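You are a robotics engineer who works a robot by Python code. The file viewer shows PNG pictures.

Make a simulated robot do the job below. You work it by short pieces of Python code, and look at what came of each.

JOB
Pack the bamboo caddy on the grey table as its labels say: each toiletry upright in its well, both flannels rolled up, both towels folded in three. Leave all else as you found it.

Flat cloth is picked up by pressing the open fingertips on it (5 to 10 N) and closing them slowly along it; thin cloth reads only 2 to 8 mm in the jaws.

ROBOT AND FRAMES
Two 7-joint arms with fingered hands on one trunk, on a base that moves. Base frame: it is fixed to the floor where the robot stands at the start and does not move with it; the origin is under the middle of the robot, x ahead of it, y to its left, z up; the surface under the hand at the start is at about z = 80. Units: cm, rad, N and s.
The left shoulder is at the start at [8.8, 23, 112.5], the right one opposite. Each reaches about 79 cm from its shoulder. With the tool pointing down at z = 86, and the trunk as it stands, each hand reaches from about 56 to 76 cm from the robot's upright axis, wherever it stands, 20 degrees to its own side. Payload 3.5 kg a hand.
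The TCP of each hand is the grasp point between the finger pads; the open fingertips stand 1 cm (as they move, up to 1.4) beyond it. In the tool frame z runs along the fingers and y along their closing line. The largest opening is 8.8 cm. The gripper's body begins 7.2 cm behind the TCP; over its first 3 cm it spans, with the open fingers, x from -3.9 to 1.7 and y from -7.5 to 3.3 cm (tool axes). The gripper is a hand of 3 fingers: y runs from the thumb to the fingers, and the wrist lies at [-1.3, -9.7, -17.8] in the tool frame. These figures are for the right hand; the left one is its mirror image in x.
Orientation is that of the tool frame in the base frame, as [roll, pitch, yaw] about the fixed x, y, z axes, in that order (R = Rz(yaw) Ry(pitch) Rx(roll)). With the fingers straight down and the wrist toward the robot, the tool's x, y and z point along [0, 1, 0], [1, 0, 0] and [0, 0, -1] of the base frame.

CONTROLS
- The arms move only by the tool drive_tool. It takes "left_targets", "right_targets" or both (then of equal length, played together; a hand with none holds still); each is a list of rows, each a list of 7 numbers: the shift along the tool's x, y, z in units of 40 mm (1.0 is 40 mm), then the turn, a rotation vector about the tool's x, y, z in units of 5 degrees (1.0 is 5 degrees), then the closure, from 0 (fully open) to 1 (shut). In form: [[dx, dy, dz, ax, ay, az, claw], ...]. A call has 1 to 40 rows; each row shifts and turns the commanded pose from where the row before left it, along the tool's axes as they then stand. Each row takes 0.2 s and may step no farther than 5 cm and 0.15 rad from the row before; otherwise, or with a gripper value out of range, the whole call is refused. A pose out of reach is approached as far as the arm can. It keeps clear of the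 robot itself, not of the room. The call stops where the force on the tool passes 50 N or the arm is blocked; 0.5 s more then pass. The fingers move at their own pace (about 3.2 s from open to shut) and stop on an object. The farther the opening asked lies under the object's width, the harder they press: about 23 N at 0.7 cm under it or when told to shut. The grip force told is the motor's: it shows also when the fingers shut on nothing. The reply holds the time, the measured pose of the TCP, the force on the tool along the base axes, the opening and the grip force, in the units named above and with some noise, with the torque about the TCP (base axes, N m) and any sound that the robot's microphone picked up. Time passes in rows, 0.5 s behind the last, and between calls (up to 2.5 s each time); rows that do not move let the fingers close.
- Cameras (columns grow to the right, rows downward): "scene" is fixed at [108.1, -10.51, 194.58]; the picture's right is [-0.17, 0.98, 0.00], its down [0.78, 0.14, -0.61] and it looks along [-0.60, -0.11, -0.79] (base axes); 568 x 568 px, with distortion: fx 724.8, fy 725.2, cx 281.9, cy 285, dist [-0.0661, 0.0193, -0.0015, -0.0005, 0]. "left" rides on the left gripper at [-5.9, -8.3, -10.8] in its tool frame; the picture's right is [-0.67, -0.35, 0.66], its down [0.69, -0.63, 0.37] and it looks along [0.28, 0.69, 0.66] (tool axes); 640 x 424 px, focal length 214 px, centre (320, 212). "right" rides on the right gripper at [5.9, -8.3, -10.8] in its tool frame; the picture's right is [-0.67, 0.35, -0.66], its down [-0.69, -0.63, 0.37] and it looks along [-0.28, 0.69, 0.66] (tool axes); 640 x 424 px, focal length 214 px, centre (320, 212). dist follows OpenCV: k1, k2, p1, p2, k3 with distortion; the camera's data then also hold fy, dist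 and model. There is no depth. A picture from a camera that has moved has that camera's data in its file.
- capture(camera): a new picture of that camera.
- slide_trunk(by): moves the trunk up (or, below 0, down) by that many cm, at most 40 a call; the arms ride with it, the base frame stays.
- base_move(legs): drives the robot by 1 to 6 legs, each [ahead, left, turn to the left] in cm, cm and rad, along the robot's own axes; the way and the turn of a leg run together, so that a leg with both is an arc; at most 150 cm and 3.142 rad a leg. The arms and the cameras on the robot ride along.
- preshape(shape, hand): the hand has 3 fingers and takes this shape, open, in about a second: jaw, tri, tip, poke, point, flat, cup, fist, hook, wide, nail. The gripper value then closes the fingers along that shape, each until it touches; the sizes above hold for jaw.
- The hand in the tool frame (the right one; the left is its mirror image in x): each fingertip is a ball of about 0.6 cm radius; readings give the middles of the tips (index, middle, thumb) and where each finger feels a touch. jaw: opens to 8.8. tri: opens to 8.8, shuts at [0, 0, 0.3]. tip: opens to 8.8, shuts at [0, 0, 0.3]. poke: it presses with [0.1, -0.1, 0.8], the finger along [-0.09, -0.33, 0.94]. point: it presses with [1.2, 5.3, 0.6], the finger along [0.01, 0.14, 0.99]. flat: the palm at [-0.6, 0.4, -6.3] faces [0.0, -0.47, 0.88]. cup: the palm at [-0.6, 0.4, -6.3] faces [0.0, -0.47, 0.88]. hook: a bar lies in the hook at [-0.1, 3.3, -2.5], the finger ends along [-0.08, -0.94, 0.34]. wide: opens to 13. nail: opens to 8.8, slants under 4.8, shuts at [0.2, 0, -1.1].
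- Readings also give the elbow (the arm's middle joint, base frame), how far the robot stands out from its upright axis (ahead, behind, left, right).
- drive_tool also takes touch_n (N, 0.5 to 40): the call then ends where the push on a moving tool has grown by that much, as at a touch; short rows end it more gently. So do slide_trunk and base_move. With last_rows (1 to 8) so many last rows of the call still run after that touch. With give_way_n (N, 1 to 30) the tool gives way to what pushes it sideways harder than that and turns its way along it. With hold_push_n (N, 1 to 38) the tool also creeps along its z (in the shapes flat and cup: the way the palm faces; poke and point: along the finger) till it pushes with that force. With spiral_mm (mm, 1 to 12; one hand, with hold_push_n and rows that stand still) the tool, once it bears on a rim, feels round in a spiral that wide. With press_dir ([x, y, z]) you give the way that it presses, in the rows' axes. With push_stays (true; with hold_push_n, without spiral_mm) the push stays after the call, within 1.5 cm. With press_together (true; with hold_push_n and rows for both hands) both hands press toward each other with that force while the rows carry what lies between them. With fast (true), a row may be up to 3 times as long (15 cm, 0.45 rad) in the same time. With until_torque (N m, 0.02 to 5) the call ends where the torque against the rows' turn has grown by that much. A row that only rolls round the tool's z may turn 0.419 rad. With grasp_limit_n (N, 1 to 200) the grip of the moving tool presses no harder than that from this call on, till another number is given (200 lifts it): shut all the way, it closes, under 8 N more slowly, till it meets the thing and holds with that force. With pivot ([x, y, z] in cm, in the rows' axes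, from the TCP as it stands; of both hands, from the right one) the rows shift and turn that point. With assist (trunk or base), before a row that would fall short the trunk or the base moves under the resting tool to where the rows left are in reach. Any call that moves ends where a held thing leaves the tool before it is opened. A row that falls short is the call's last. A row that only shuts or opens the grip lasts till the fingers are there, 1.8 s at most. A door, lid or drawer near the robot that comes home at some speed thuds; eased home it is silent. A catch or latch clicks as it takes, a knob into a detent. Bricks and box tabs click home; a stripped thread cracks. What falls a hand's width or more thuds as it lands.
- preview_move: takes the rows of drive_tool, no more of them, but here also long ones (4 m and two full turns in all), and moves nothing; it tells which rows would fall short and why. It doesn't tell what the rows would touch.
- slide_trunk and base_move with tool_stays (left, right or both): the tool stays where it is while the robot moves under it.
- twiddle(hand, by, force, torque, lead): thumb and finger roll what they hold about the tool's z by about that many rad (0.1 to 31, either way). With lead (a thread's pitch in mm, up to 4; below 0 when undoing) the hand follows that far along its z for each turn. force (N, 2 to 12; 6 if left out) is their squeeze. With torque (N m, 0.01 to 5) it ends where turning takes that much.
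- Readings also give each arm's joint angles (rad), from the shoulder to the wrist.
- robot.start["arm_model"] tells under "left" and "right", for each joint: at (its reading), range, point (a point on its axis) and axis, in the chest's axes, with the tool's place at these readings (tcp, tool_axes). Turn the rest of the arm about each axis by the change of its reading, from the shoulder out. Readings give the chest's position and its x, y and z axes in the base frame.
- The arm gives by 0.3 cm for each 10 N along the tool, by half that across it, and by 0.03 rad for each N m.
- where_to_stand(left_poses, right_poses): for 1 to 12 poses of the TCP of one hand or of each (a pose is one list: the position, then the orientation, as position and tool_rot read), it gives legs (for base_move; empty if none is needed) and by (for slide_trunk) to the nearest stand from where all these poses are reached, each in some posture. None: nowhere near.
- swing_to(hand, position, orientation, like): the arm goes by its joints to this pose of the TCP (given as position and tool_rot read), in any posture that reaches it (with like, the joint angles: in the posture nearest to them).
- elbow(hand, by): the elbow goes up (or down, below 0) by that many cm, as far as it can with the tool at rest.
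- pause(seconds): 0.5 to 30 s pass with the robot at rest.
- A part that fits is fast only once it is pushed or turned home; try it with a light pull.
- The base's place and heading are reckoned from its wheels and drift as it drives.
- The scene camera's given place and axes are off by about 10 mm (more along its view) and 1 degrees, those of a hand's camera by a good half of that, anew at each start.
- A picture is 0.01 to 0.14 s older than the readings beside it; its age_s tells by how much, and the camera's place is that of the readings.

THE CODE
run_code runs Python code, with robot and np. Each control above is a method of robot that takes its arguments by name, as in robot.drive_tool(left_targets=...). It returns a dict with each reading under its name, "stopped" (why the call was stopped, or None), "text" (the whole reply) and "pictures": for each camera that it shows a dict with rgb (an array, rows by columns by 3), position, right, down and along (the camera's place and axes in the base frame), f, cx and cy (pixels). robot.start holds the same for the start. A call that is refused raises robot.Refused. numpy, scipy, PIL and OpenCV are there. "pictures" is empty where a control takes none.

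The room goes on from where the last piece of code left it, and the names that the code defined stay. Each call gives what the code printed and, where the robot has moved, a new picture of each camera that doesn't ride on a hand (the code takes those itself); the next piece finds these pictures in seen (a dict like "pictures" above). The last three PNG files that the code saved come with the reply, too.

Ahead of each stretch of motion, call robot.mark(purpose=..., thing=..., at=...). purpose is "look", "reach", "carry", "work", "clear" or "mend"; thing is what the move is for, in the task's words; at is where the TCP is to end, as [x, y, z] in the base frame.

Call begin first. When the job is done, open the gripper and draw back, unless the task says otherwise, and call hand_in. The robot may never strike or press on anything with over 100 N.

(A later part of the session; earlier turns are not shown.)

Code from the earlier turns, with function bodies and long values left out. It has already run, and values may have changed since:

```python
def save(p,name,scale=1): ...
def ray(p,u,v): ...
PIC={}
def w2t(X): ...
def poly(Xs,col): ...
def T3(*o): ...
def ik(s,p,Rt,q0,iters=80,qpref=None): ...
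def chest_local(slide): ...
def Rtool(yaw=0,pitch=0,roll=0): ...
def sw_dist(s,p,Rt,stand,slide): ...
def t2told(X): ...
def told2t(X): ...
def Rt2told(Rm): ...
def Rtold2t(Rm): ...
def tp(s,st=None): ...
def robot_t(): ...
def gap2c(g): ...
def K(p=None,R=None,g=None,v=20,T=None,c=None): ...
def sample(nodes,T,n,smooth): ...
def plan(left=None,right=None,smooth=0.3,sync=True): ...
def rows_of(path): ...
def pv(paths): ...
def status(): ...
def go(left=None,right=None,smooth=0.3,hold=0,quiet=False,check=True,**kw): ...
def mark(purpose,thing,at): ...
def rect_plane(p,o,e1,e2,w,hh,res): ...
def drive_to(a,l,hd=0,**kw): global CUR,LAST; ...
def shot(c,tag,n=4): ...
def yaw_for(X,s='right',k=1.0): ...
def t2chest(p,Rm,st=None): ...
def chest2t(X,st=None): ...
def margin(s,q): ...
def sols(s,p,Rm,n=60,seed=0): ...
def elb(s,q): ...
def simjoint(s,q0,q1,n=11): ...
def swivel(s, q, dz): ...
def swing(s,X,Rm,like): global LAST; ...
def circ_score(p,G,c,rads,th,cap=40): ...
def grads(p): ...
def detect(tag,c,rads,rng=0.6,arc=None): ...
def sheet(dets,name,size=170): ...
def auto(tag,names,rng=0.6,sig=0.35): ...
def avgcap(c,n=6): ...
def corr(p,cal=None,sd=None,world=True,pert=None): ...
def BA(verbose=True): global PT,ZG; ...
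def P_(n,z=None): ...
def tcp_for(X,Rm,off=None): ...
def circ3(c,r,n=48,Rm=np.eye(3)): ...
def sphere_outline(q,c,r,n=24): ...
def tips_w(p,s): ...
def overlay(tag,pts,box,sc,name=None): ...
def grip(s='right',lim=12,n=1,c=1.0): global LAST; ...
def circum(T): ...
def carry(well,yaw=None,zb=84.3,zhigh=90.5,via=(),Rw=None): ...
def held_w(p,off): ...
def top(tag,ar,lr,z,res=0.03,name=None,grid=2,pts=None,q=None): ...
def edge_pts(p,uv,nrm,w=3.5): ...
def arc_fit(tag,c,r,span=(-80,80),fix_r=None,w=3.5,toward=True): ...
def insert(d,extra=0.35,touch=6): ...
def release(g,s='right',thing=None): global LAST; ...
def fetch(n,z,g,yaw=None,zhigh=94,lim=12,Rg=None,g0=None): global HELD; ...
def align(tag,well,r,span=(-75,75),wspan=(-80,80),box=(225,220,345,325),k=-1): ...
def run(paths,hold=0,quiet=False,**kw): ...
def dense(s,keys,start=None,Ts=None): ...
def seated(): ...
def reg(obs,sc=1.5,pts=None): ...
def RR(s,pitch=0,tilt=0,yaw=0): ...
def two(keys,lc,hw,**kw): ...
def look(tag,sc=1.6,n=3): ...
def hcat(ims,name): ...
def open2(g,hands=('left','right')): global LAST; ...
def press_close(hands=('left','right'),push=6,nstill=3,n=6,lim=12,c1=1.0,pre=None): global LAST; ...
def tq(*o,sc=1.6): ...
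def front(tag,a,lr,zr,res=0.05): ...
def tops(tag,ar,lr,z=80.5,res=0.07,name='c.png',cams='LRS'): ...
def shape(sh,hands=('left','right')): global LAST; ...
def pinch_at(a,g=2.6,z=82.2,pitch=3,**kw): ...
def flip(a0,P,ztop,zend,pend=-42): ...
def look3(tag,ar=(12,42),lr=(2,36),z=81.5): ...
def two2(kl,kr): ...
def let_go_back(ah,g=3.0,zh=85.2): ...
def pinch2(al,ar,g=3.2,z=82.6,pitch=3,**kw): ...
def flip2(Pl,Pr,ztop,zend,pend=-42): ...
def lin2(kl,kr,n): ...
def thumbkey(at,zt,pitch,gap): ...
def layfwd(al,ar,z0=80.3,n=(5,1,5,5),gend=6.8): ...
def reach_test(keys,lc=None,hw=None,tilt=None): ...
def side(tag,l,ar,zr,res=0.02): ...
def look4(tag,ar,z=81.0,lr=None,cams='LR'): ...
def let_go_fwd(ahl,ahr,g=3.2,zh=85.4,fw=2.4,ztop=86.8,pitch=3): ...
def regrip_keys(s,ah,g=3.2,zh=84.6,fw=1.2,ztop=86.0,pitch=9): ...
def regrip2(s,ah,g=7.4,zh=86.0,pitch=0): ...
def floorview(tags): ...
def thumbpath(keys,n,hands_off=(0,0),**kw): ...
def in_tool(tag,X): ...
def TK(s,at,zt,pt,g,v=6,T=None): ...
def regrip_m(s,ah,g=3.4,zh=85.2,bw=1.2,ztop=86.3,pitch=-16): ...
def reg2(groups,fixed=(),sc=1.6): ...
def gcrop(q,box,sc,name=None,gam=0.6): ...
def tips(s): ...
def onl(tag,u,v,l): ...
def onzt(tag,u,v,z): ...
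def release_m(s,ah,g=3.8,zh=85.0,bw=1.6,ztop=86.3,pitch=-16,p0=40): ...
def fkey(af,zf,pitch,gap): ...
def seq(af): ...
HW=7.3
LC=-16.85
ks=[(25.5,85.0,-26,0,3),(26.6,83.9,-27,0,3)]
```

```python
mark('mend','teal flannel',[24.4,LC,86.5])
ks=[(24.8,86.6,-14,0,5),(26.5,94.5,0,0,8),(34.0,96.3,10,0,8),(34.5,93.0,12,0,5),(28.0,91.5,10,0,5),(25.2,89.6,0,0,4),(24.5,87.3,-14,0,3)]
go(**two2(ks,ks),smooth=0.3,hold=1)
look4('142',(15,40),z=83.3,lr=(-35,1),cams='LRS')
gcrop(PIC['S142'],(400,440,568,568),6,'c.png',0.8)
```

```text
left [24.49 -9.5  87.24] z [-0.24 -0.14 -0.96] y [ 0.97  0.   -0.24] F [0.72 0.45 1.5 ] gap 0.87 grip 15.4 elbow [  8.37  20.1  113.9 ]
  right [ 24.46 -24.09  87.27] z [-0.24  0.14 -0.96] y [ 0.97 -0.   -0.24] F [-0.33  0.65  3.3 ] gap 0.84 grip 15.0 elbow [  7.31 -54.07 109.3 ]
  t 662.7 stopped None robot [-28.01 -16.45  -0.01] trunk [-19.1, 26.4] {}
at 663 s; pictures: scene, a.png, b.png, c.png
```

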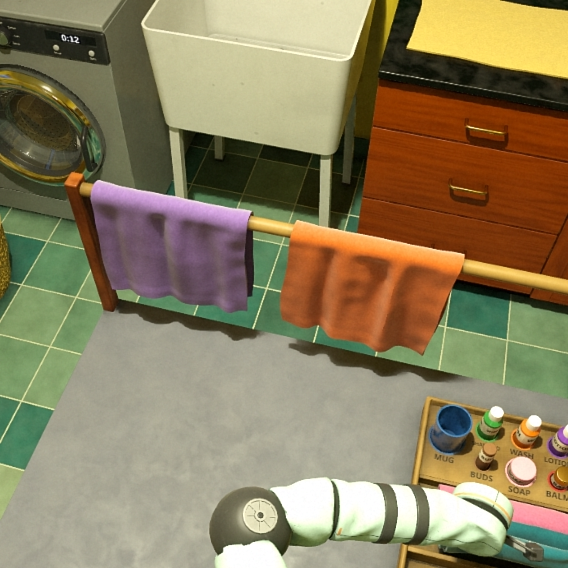

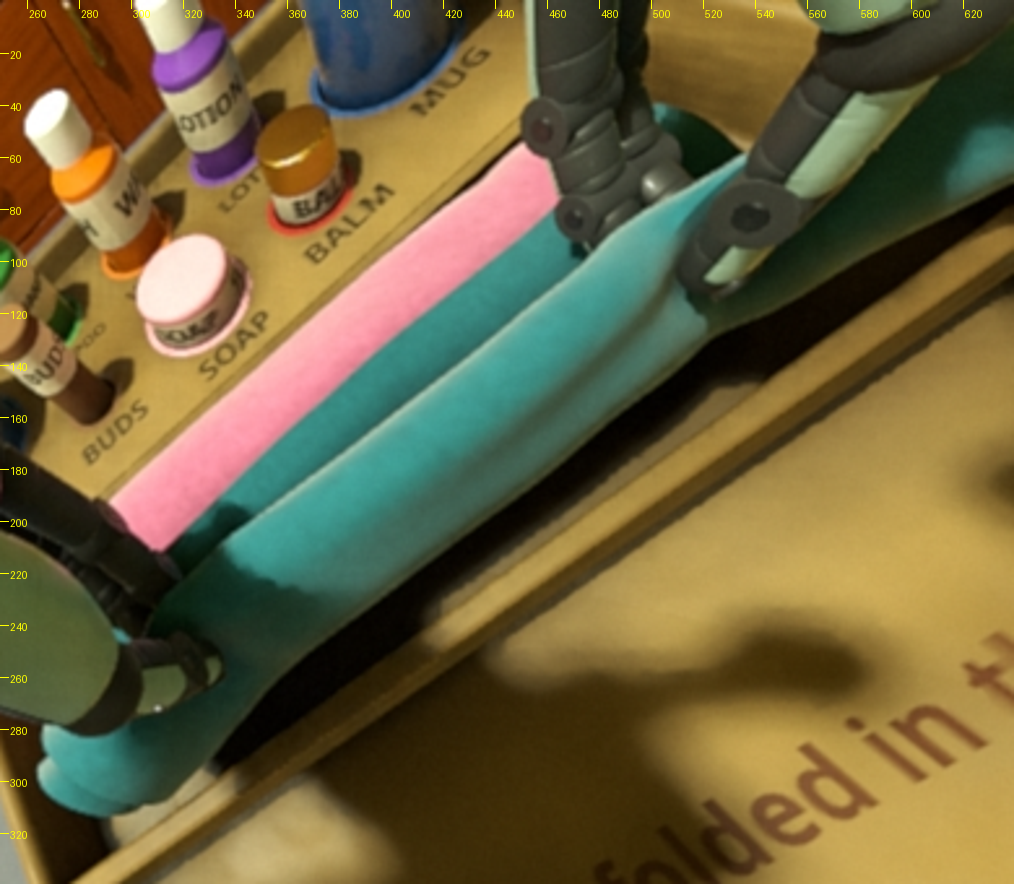

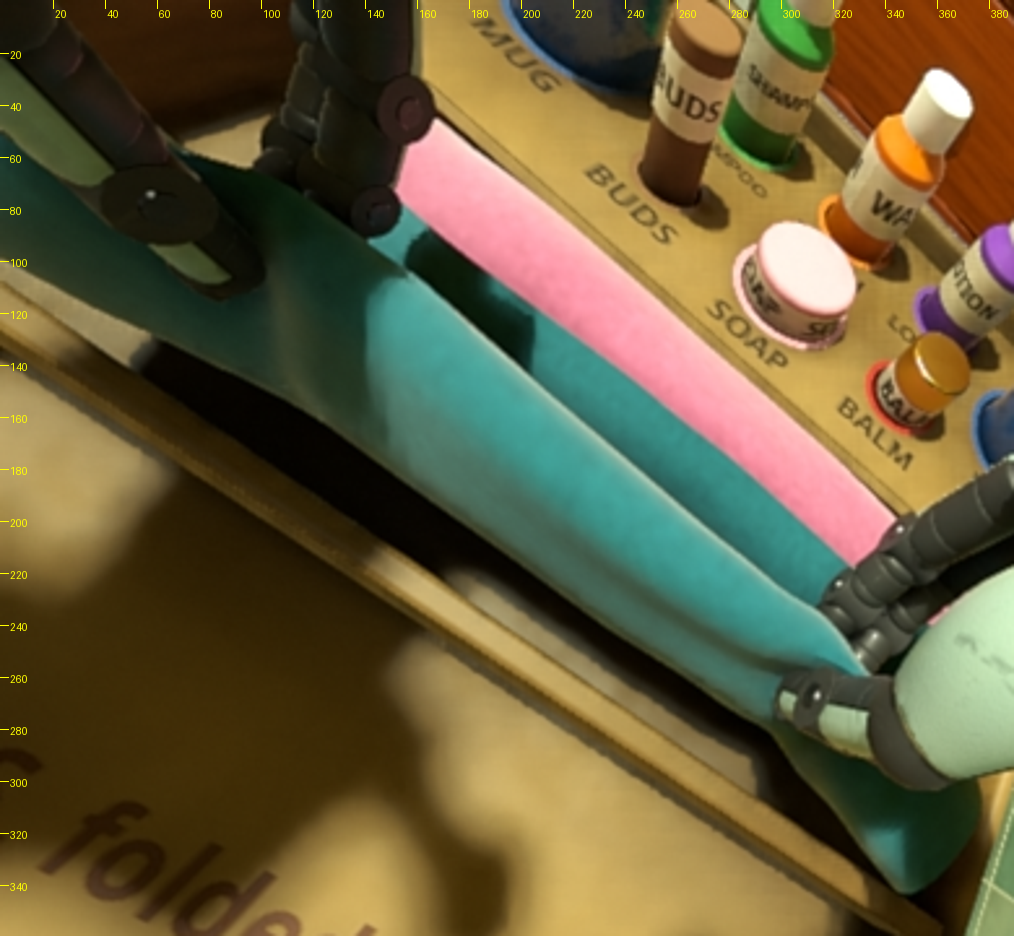

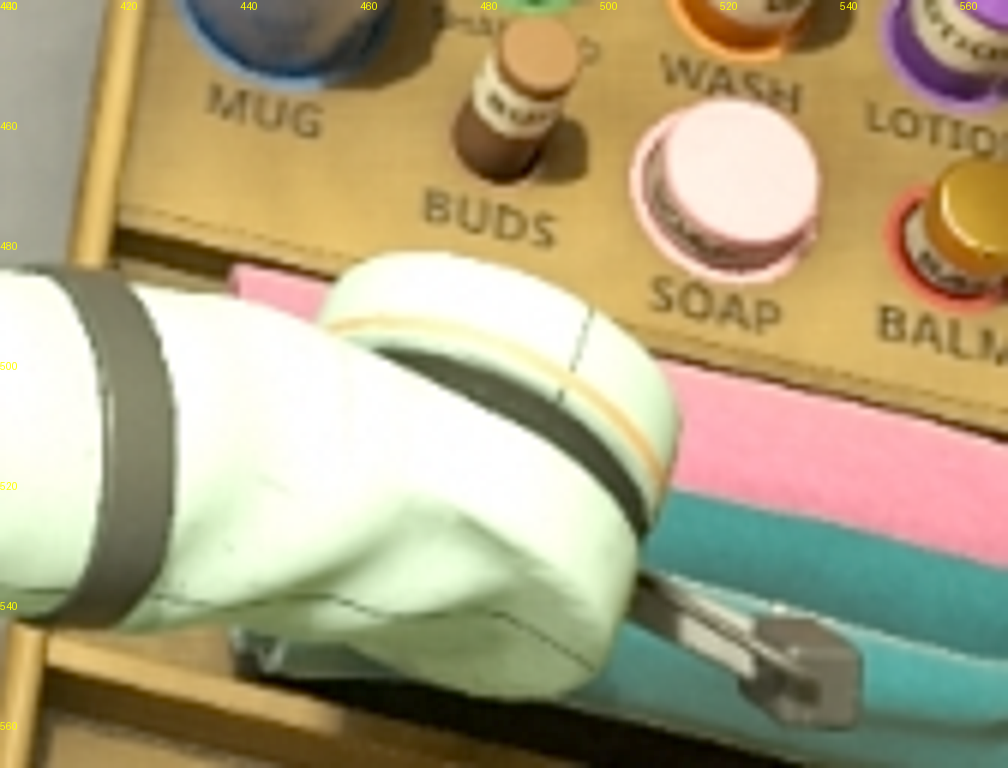

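```python
mark('carry','teal flannel',[26,LC,83.7])
ks=[(24.0,85.9,-22,0,2.5),(24.1,85.1,-24,0,2.5)]
go(**two2(ks,ks),smooth=0.25,hold=1)
look4('143',(15,40),z=83.3,lr=(-35,1),cams='LRS')
gcrop(PIC['S143'],(400,440,568,568),6,'c.png',0.8)
```

```text
left [24.14 -9.58 85.11] z [-0.39 -0.14 -0.91] y [ 0.92 -0.   -0.4 ] F [-0.72 -1.47  2.9 ] gap 0.84 grip 14.6 elbow [  9.02  18.9  112.6 ]
  right [ 24.07 -24.2   85.12] z [-0.4   0.14 -0.91] y [ 0.92 -0.   -0.4 ] F [-1.26  2.19  2.6 ] gap 0.81 grip 15.0 elbow [  7.87 -52.84 108.4 ]
  t 664.2 stopped None robot [-28.   -16.45  -0.01] trunk [-19.1, 26.4] {}
at 664 s; pictures: scene, a.png, b.png, c.png
```

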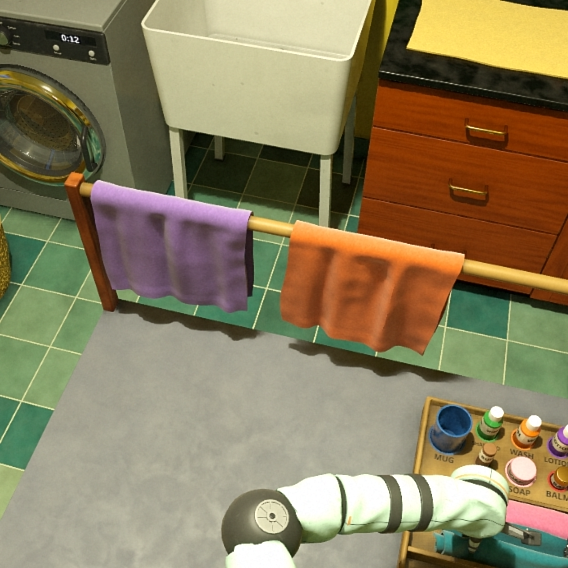

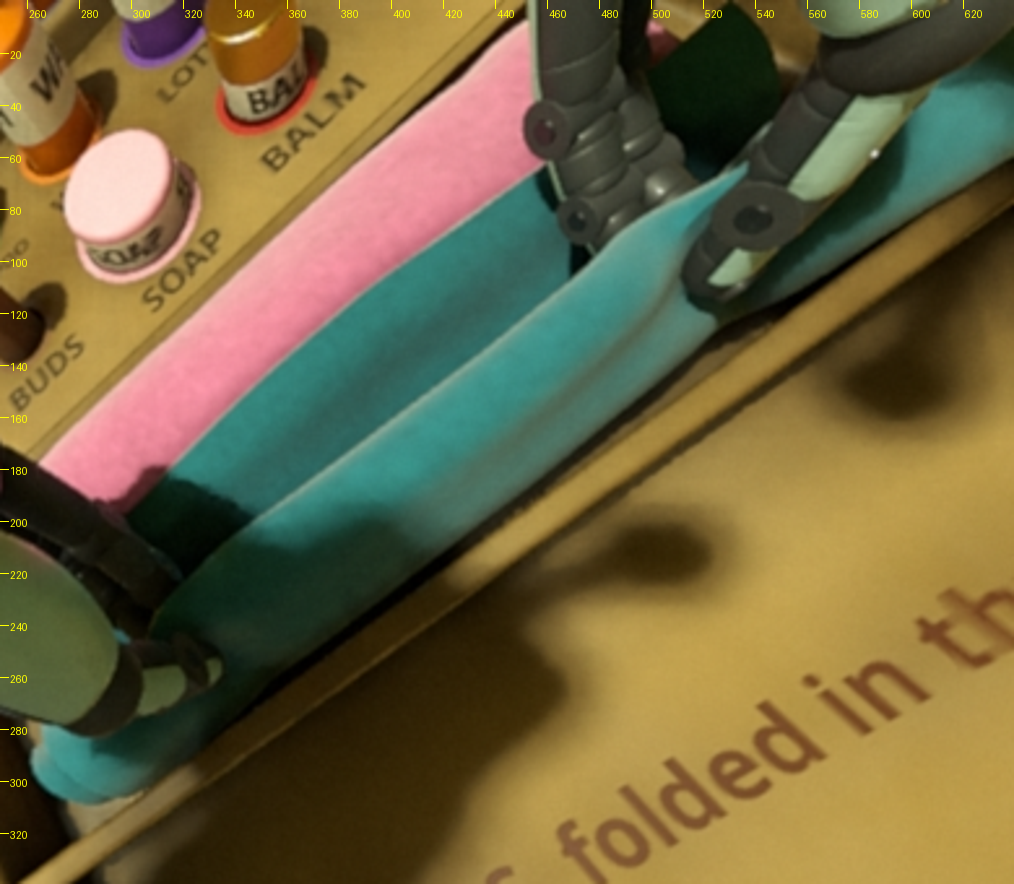

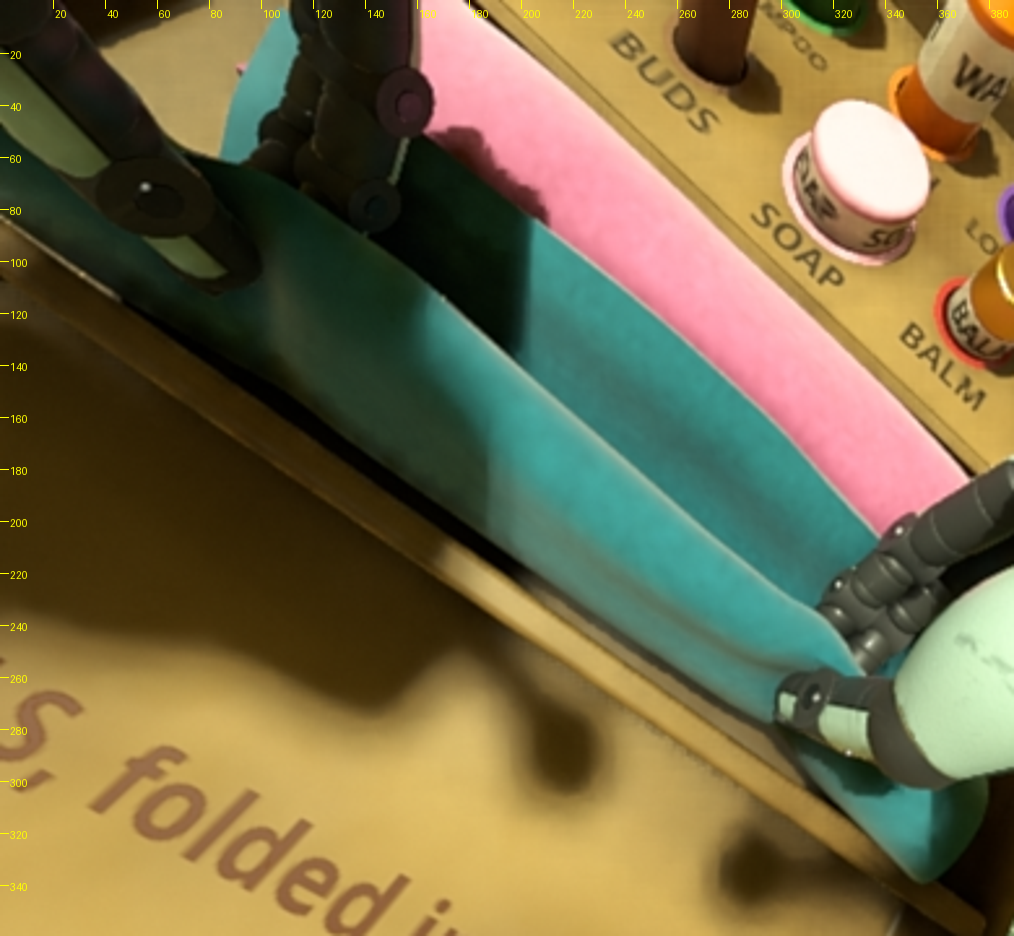

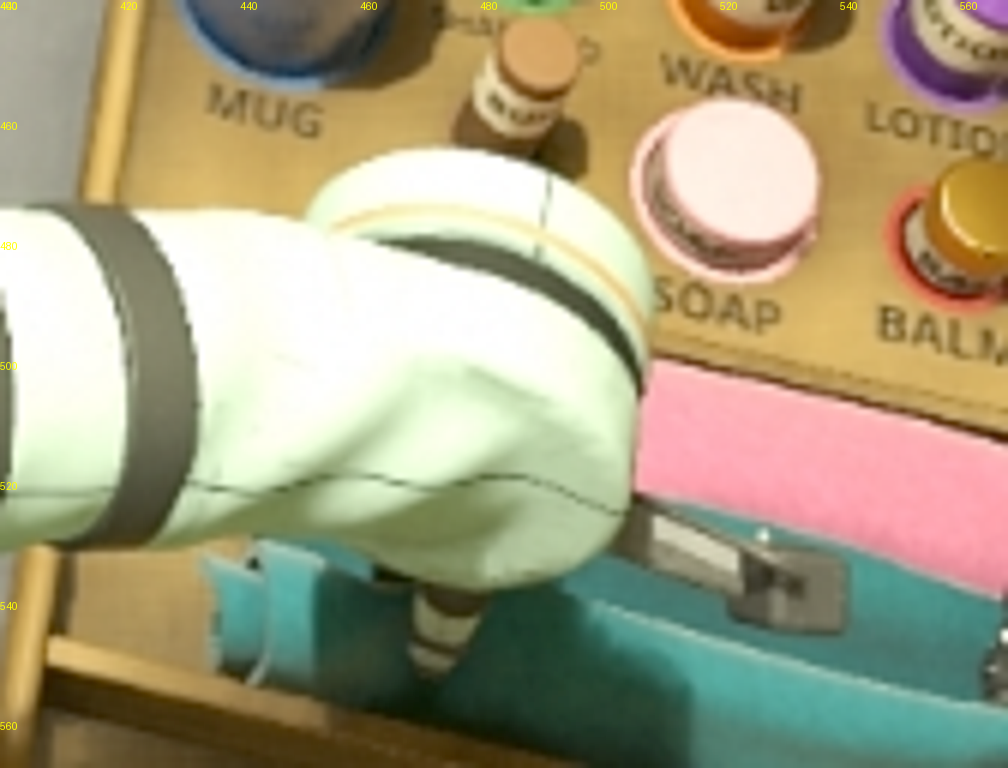

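```python
ks=[(23.5,84.9,-24,0,2.5),(25.0,84.6,-26,0,3),(26.5,83.7,-28,0,3),(25.6,83.3,-28,0,2)]
go(**two2(ks,ks),smooth=0.2,hold=1)
look4('144',(15,40),z=83.3,lr=(-35,1),cams='LRS')
gcrop(PIC['S144'],(400,440,568,568),6,'c.png',0.8)
```

```text
left [25.63 -9.53 83.3 ] z [-0.46 -0.14 -0.87] y [ 0.88 -0.   -0.47] F [-0.29 -1.08  2.6 ] gap 0.84 grip 15.2 elbow [  9.53  17.38 111.  ]
  right [ 25.67 -24.15  83.35] z [-0.46  0.14 -0.88] y [ 0.88  0.   -0.47] F [1.9  2.73 5.7 ] gap 0.81 grip 14.9 elbow [  8.34 -51.11 107.2 ]
  t 666.9 stopped None robot [-28.   -16.45  -0.01] trunk [-19.1, 26.4] {}
at 667 s; pictures: scene, a.png, b.png, c.png
```

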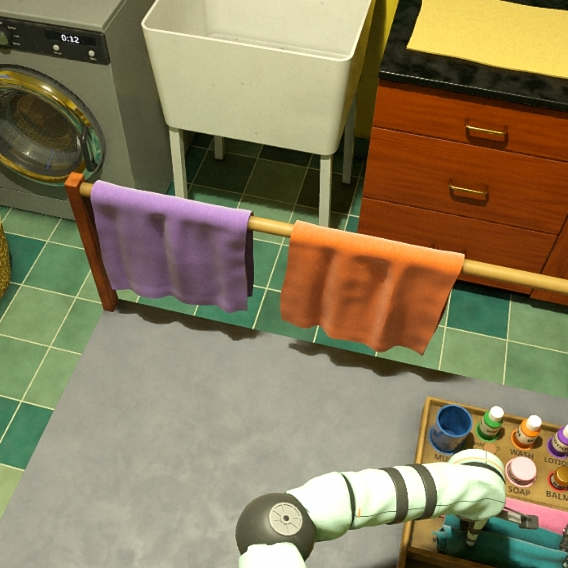

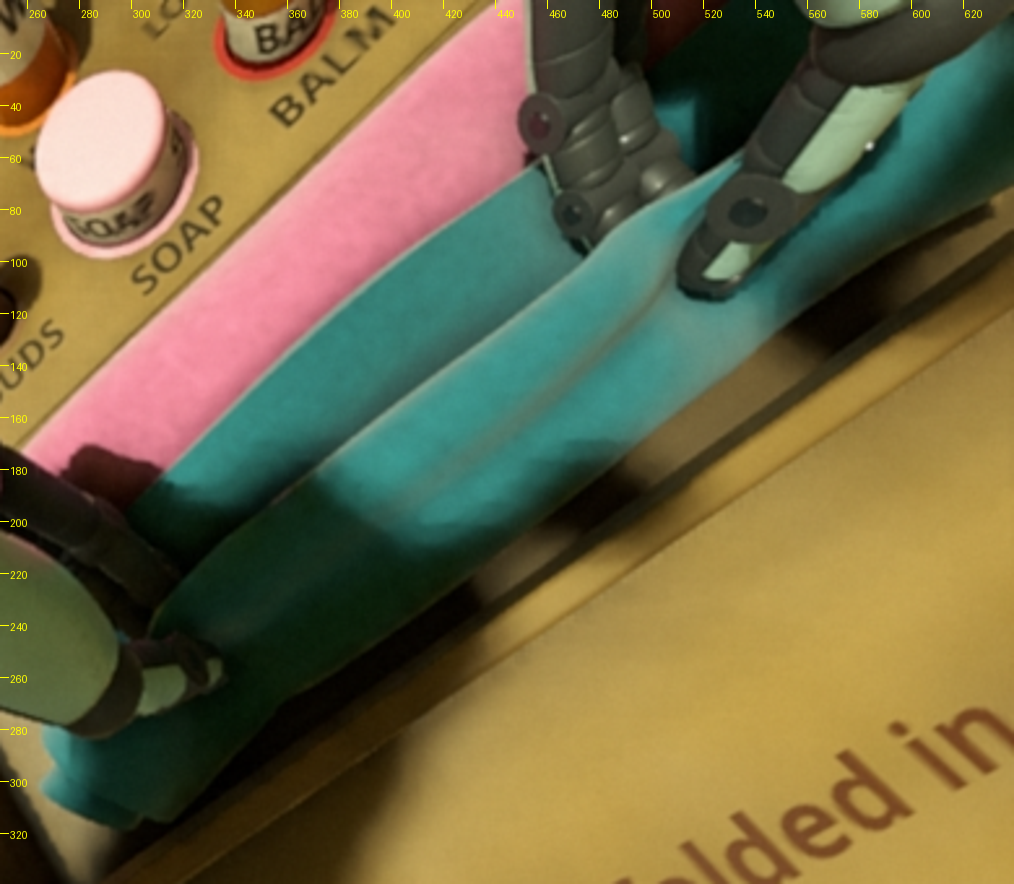

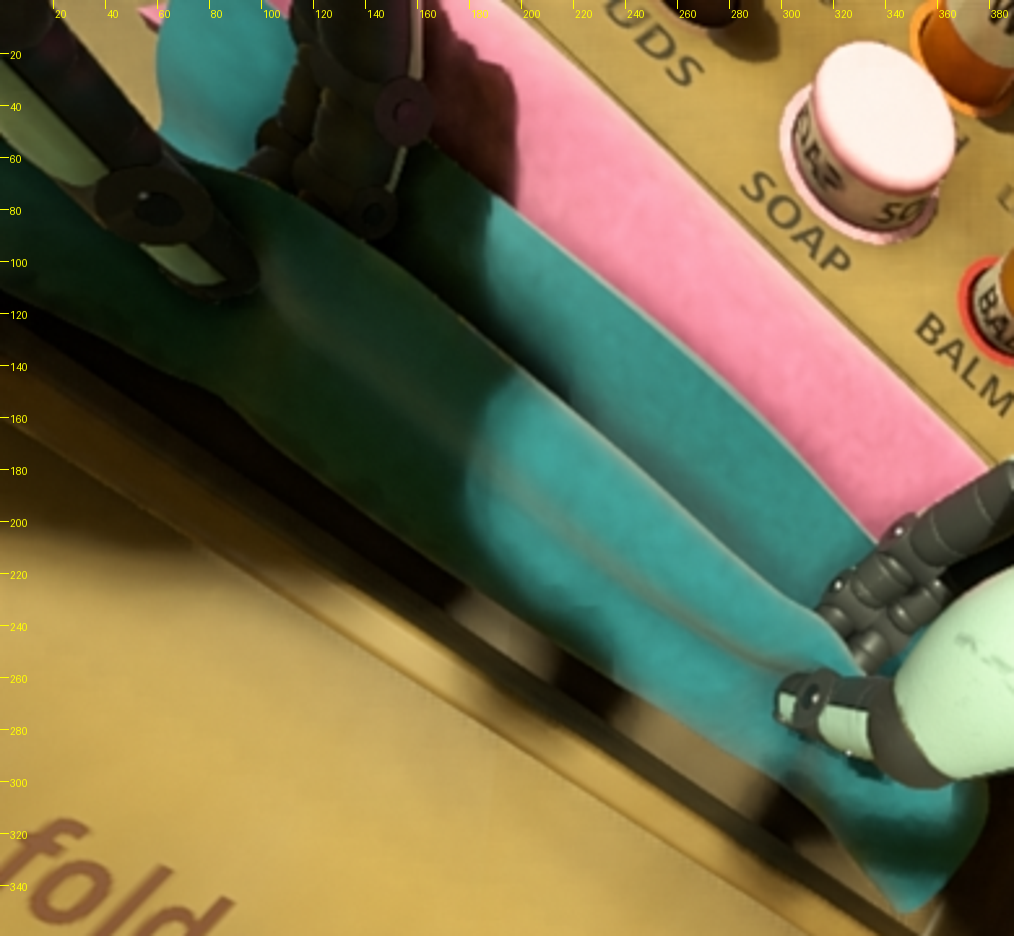

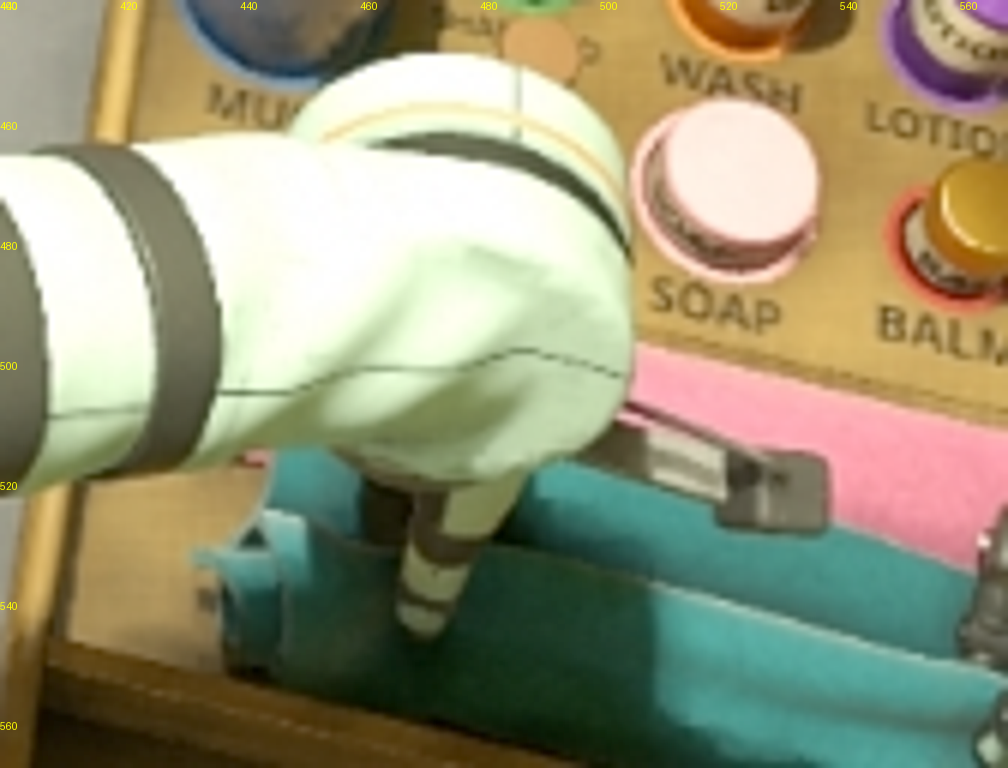

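```python
status()
look('145')
```

```text
left [25.63 -9.53 83.3 ] z [-0.46 -0.14 -0.87] y [ 0.88 -0.   -0.47] F [-0.29 -1.08  2.6 ] gap 0.84 grip 15.2 elbow [  9.53  17.38 111.  ]
  right [ 25.67 -24.15  83.35] z [-0.46  0.14 -0.88] y [ 0.88  0.   -0.47] F [1.9  2.73 5.7 ] gap 0.81 grip 14.9 elbow [  8.34 -51.11 107.2 ]
  t 666.9 stopped None robot [-28.   -16.45  -0.01] trunk [-19.1, 26.4] {}
at 667 s; pictures: a.png, b.png
```

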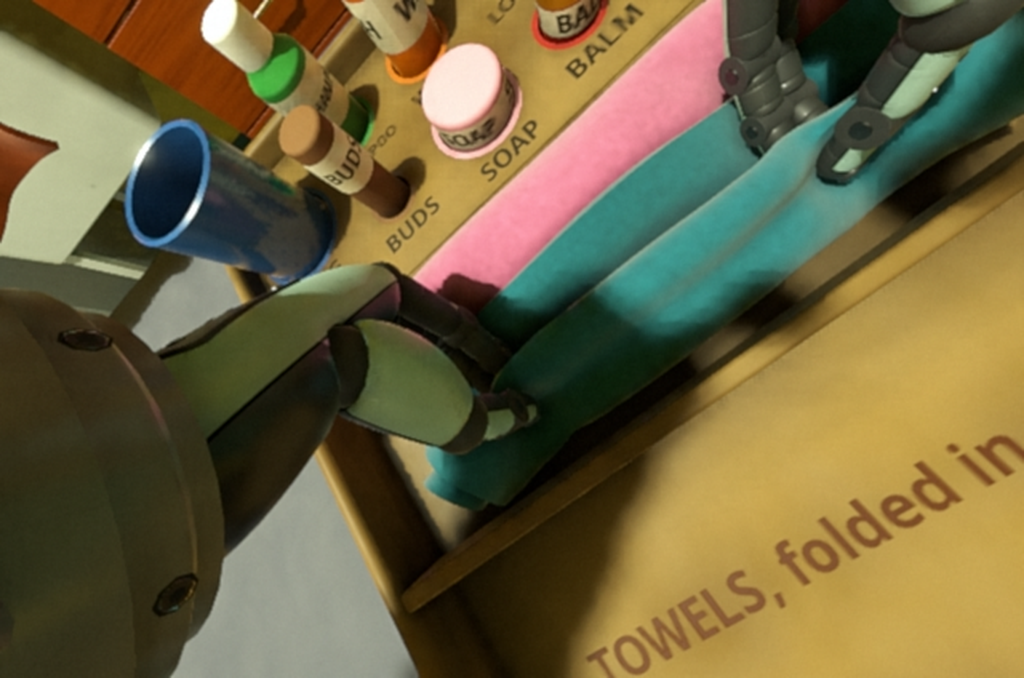

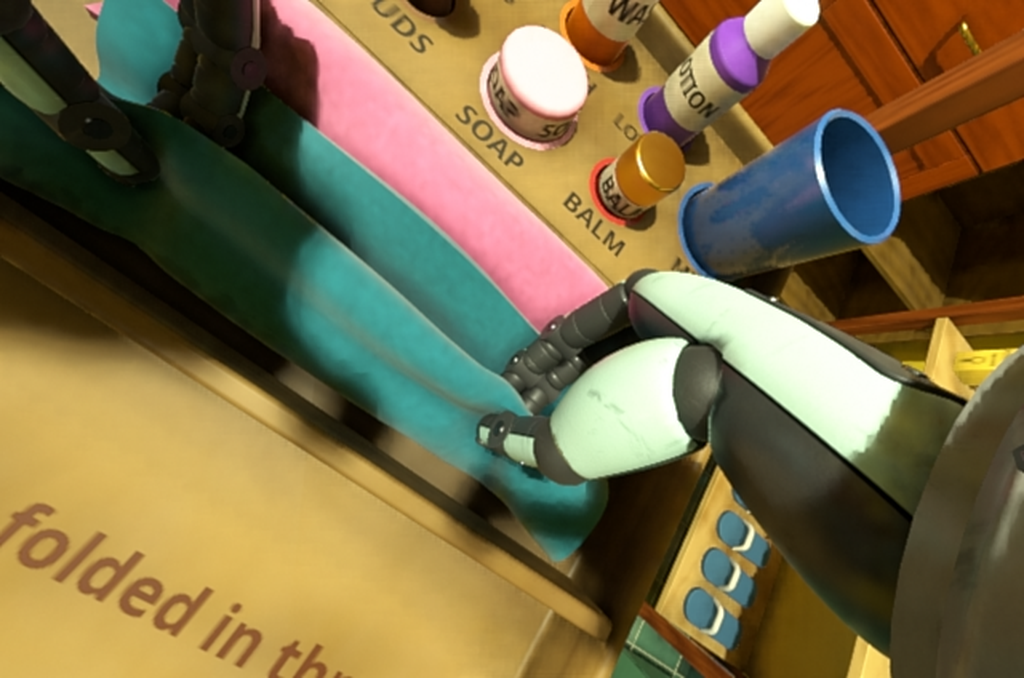

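```python
for s in('left','right'): print(s,tips(s))
save(PIC['S145'],'c.png',1.8)
tops('145',(16,38),(-35,1),83.0,res=0.06,cams='LRS')
```

```text
left [[26.29 -9.98 82.68]
 [26.3  -8.7  82.57]
 [24.81 -9.62 83.51]]
right [[ 26.36 -23.74  82.75]
 [ 26.22 -24.93  82.61]
 [ 24.86 -24.08  83.55]]
at 667 s; pictures: c.png
```

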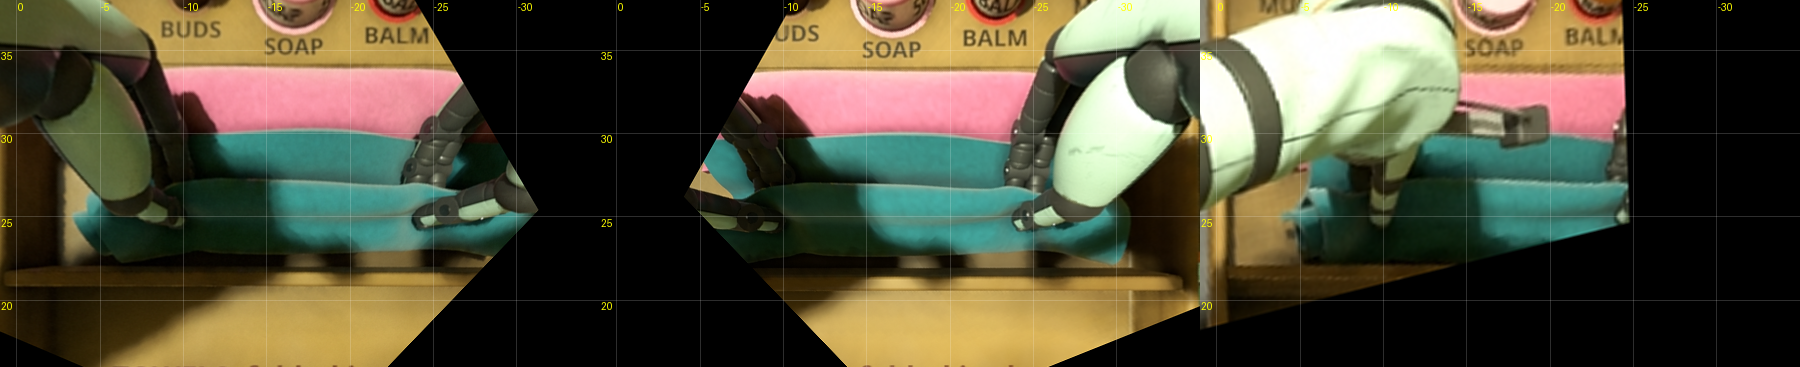

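```python
mark('clear','teal flannel',(26.0,LC+HW,88.5))
k1=fkey(26.3,82.6,-30,2.6);print(k1)
k2=fkey(26.7,83.1,-30,3.0);k3=fkey(27.6,85.3,-22,3.4);k4=(24.6,88.5,0,3.6)
ks=[k1,k2,k3,k4];print(ks)
P=lin2(ks,ks,[5,2,4,4]);print(pv(P)['text'])
run(P,hold=1)
look4('146',(16,38),83.0,cams='LRS')
```

```text
(np.float64(24.829551732809566), np.float64(83.85310889132455), -30, 2.6)
[(np.float64(24.829551732809566), np.float64(83.85310889132455), -30, 2.6), (np.float64(25.056346652052678), np.float64(84.45310889132455), -30, 3.0), (np.float64(25.59858944219196), np.float64(86.48610951395497), -22, 3.4), (24.6, 88.5, 0, 3.6)]
every row is in reach
left fingertips at the last pose, as now bent (base frame): [[67.6, 20.7, 88.2], [67.3, 19.5, 88.2], [69.2, 20.1, 88.3]]
right fingertips at the last pose, as now bent (base frame): [[70.3, 34.2, 88.3], [70.6, 35.4, 88.1], [72.1, 34.2, 88.2]]
  left [24.59 -9.57 88.49] z [-0.   -0.13 -0.99] y [ 1.    0.   -0.01] F [ 2.48 -2.66 -0.2 ] gap 3.67 grip 0.0 elbow [  8.    20.94 114.  ]
  right [ 24.59 -24.16  88.45] z [-0.    0.14 -0.99] y [ 1. -0. -0.] F [-0.24  1.18  0.5 ] gap 3.56 grip 0.1 elbow [  6.54 -55.35 109.  ]
  t 670.6 stopped None robot [-28.   -16.45  -0.01] trunk [-19.1, 26.4] {}
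at 671 s; pictures: scene, a.png, b.png, c.png
```

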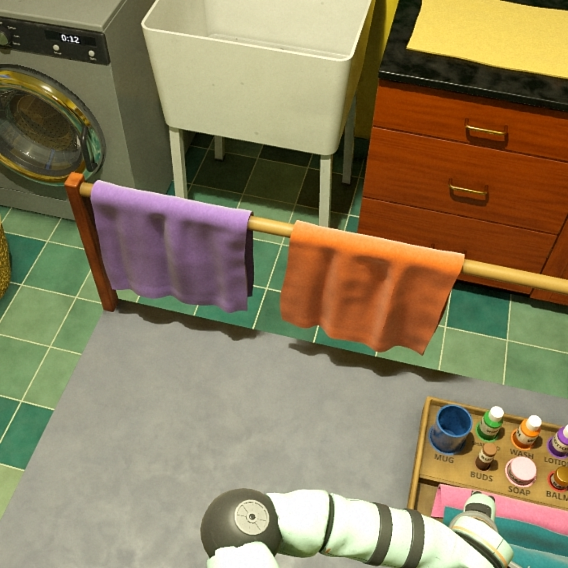

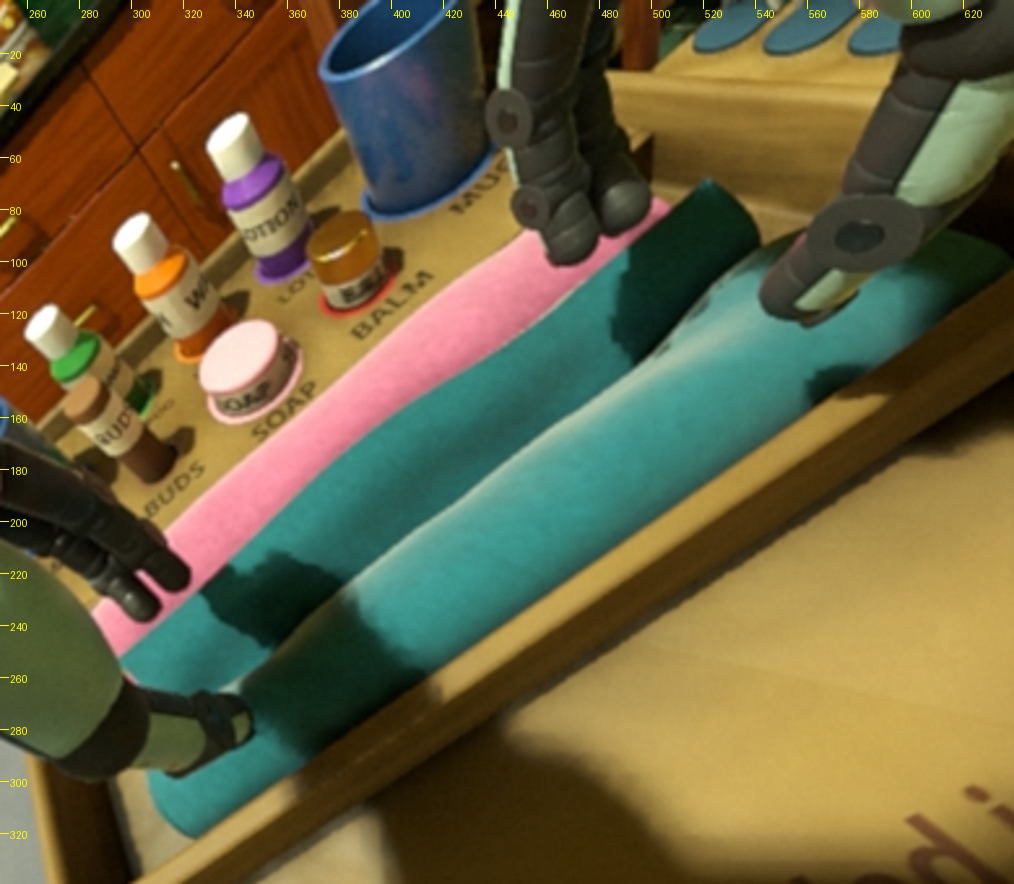

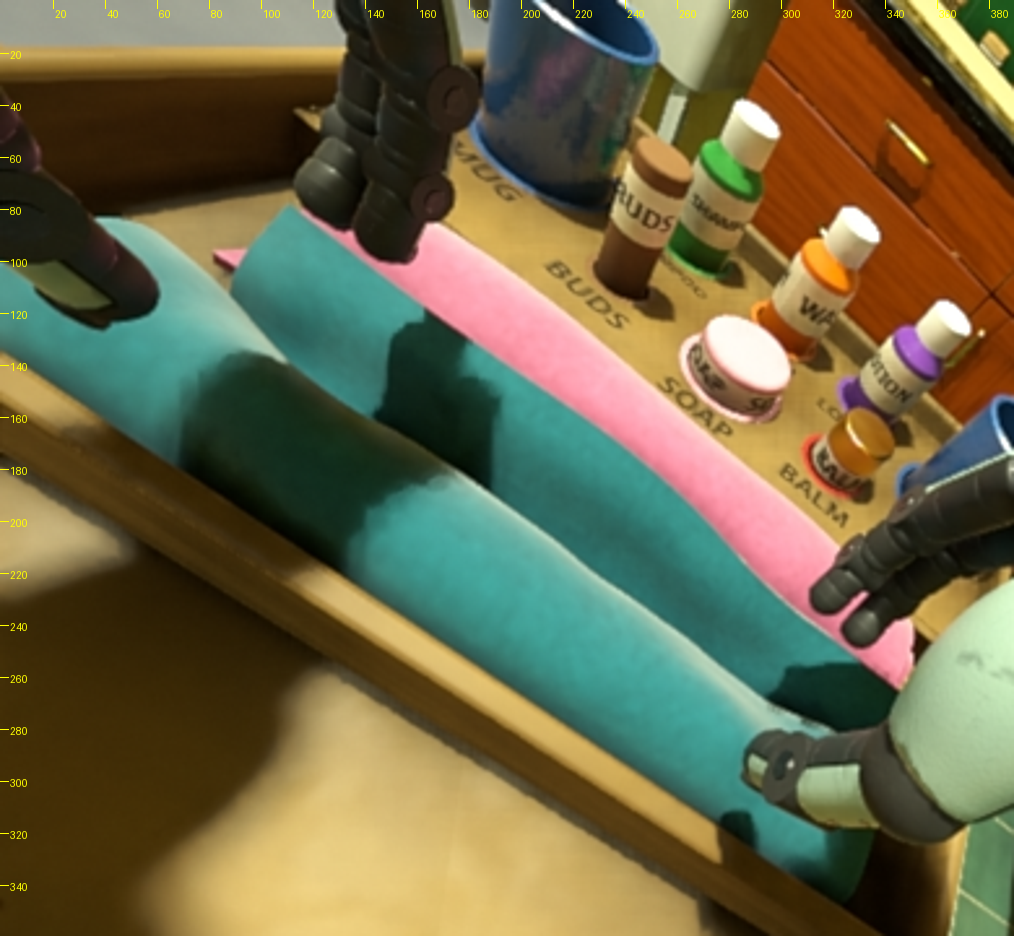

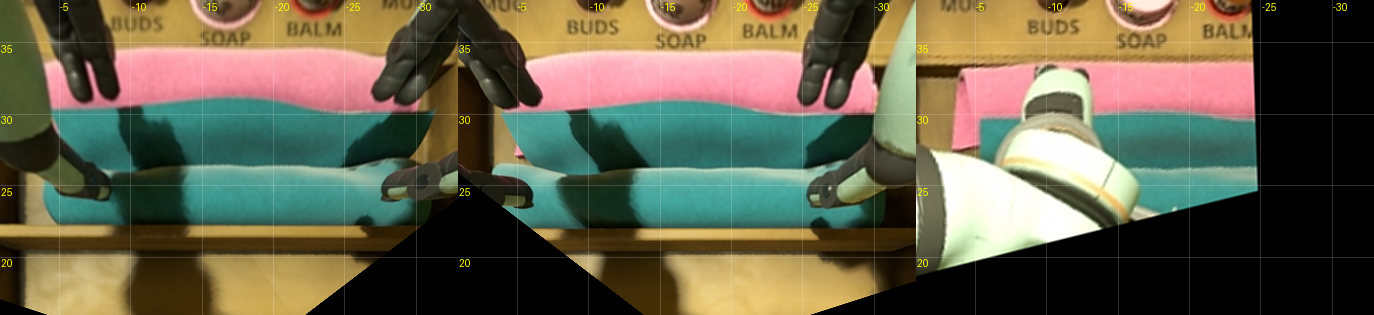

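```python
gcrop(PIC['S146'],(400,440,568,568),6,'a.png',1.0)
gcrop(PIC['L146'],(270,160,430,340),5,'b.png',0.6)
gcrop(PIC['R146'],(0,50,190,200),5,'c.png',0.6)
```

```text
at 671 s; pictures: a.png, b.png, c.png
```

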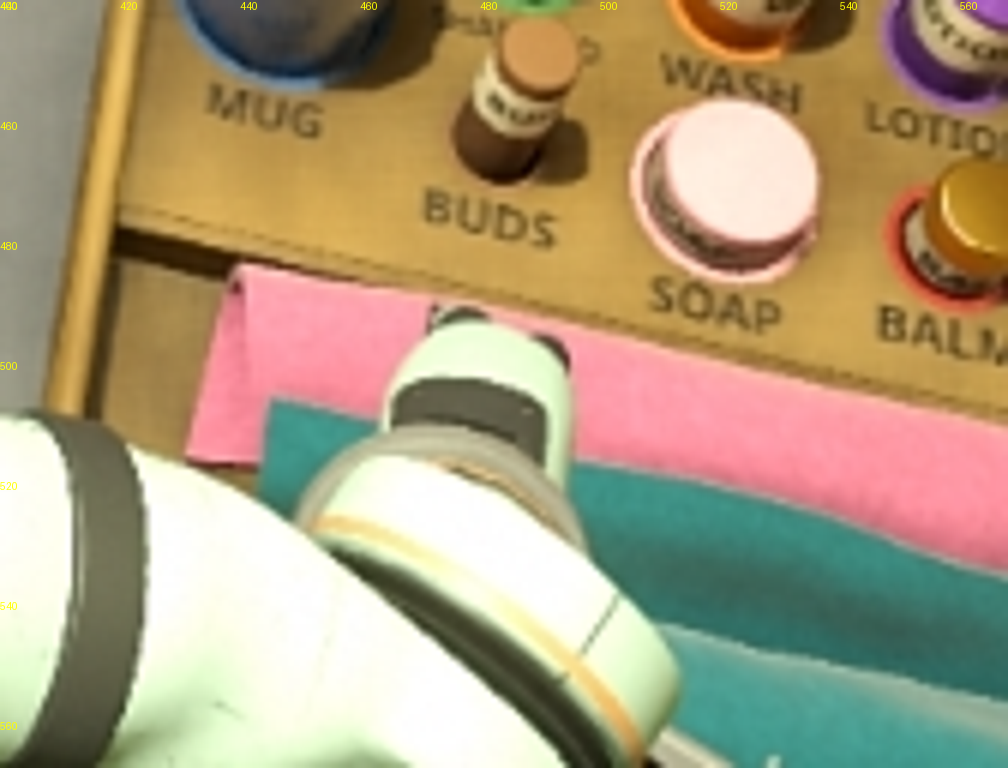

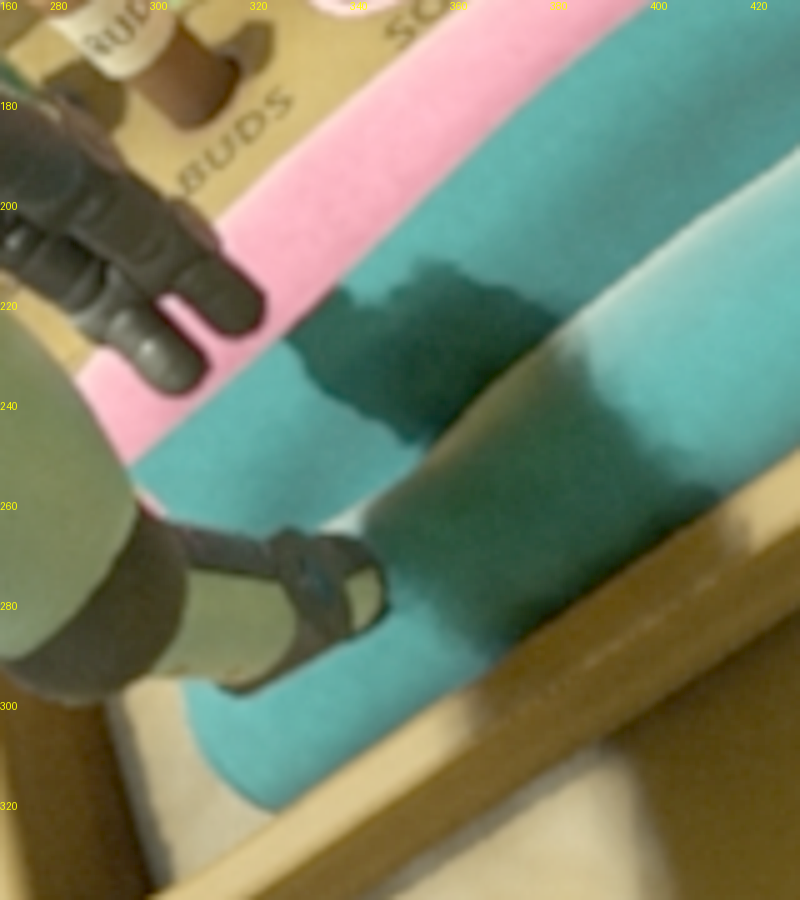

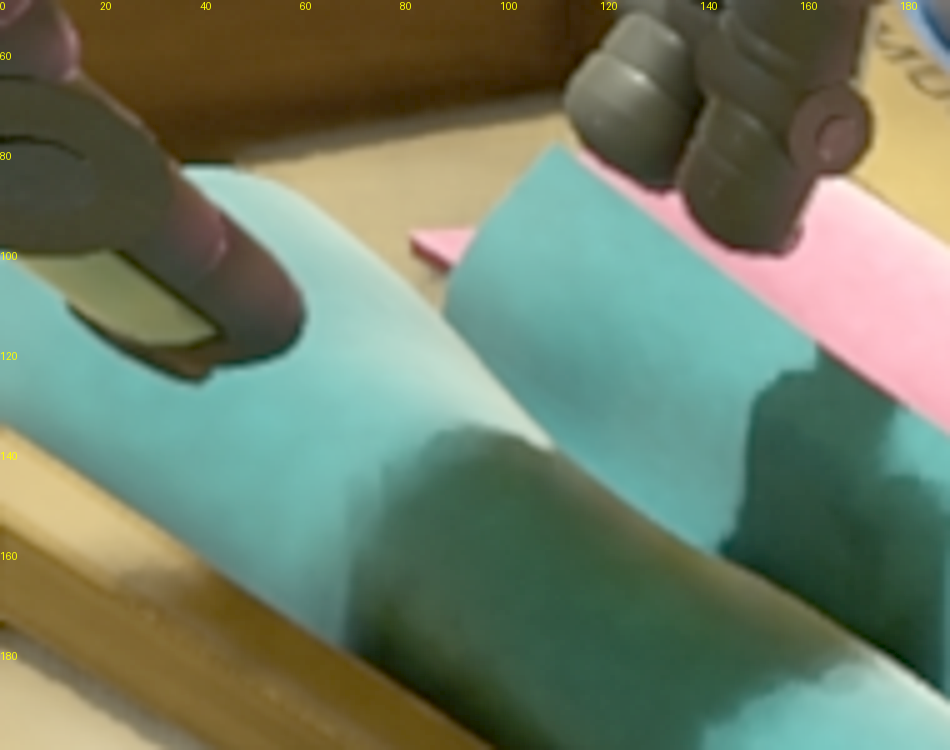

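```python
print('tail corner',tq(('S146',443.5,505.5),('L146',294.5,252),('R146',109.5,77.5),sc=1))
print('pink corner',tq(('S146',430,515.5),('R146',81,95),sc=1))
print('tail right corner', [onl('L146',522,68,l) for l in(-29.5,-30.2)])
# tail's left edge profile from R
for u,v in[(109.5,77.5),(100,88),(92,98),(88,108),(90,115)]: print(onl('R146',u,v,-5.3))
# teal roll silhouette tangent rays: from S (front silhouette), L, R at mid
def tang(tag,u,v):
    q=corr(PIC[tag]);o,d=ray(q,u,v);o2=w2t(o);d2=w2t(o+d)-o2
    return [np.round(o2+(z-o2[2])/d2[2]*d2,2) for z in(83,84,85)]
print(tang('S146',520,545));print(tang('L146',430,186));print(tang('R146',190,193))
print(tang('S146',520,518));print(tang('L146',400,156));print(tang('R146',220,159))
```

```text
tail corner (array([29.24, -5.02, 84.26]), [0.08, 0.23, 0.16])
pink corner (array([28.09, -3.44, 81.64]), [0.03, 0.03])
tail right corner [array([ 28.76, -29.5 ,  84.8 ]), array([ 29.34, -30.2 ,  84.09])]
[28.81 -5.3  84.61]
[28.07 -5.3  83.91]
[27.43 -5.3  83.22]
[27.04 -5.3  82.44]
[27.07 -5.3  81.76]
[array([ 26.38, -17.42,  83.  ]), array([ 25.99, -17.17,  84.  ]), array([ 25.61, -16.92,  85.  ])]
[array([ 26.59, -18.99,  83.  ]), array([ 25.97, -18.71,  84.  ]), array([ 25.35, -18.43,  85.  ])]
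[array([ 26.1 , -14.63,  83.  ]), array([ 25.55, -14.94,  84.  ]), array([ 24.99, -15.25,  85.  ])]
[array([ 30.66, -17.12,  83.  ]), array([ 30.24, -16.87,  84.  ]), array([ 29.82, -16.62,  85.  ])]
[array([ 31.45, -19.48,  83.  ]), array([ 30.55, -19.17,  84.  ]), array([ 29.65, -18.86,  85.  ])]
[array([ 30.68, -13.81,  83.  ]), array([ 29.85, -14.17,  84.  ]), array([ 29.01, -14.53,  85.  ])]
at 671 s; pictures: none, as the robot has not moved
```

```python
ims=[]
for z in(83.0,83.6,84.3):
    ims.append(hcat([top(t,(18,32),(-24,-10),z,0.04,None,1) for t in('L145','R145','L146','R146')],None) if False else None)
from PIL import Image
rows=[]
for z in(83.0,83.6,84.3):
    r=[np.asarray(top(t,(19,28),(-22,-12),z,0.03,None,1)) for t in('L145','R145','L146','R146')]
    rows.append(np.hstack(r))
Image.fromarray(np.vstack(rows)).save('a.png')
for t in('L145','R145','L146','R146'): print(t,w2t(corr(PIC[t])['position']))
```

```text
L145 [ 23.43 -14.03  97.68]
R145 [ 24.02 -19.75  96.69]
L146 [ 16.02 -14.23 100.15]
R146 [ 16.94 -19.76  99.5 ]
at 671 s; pictures: a.png
```

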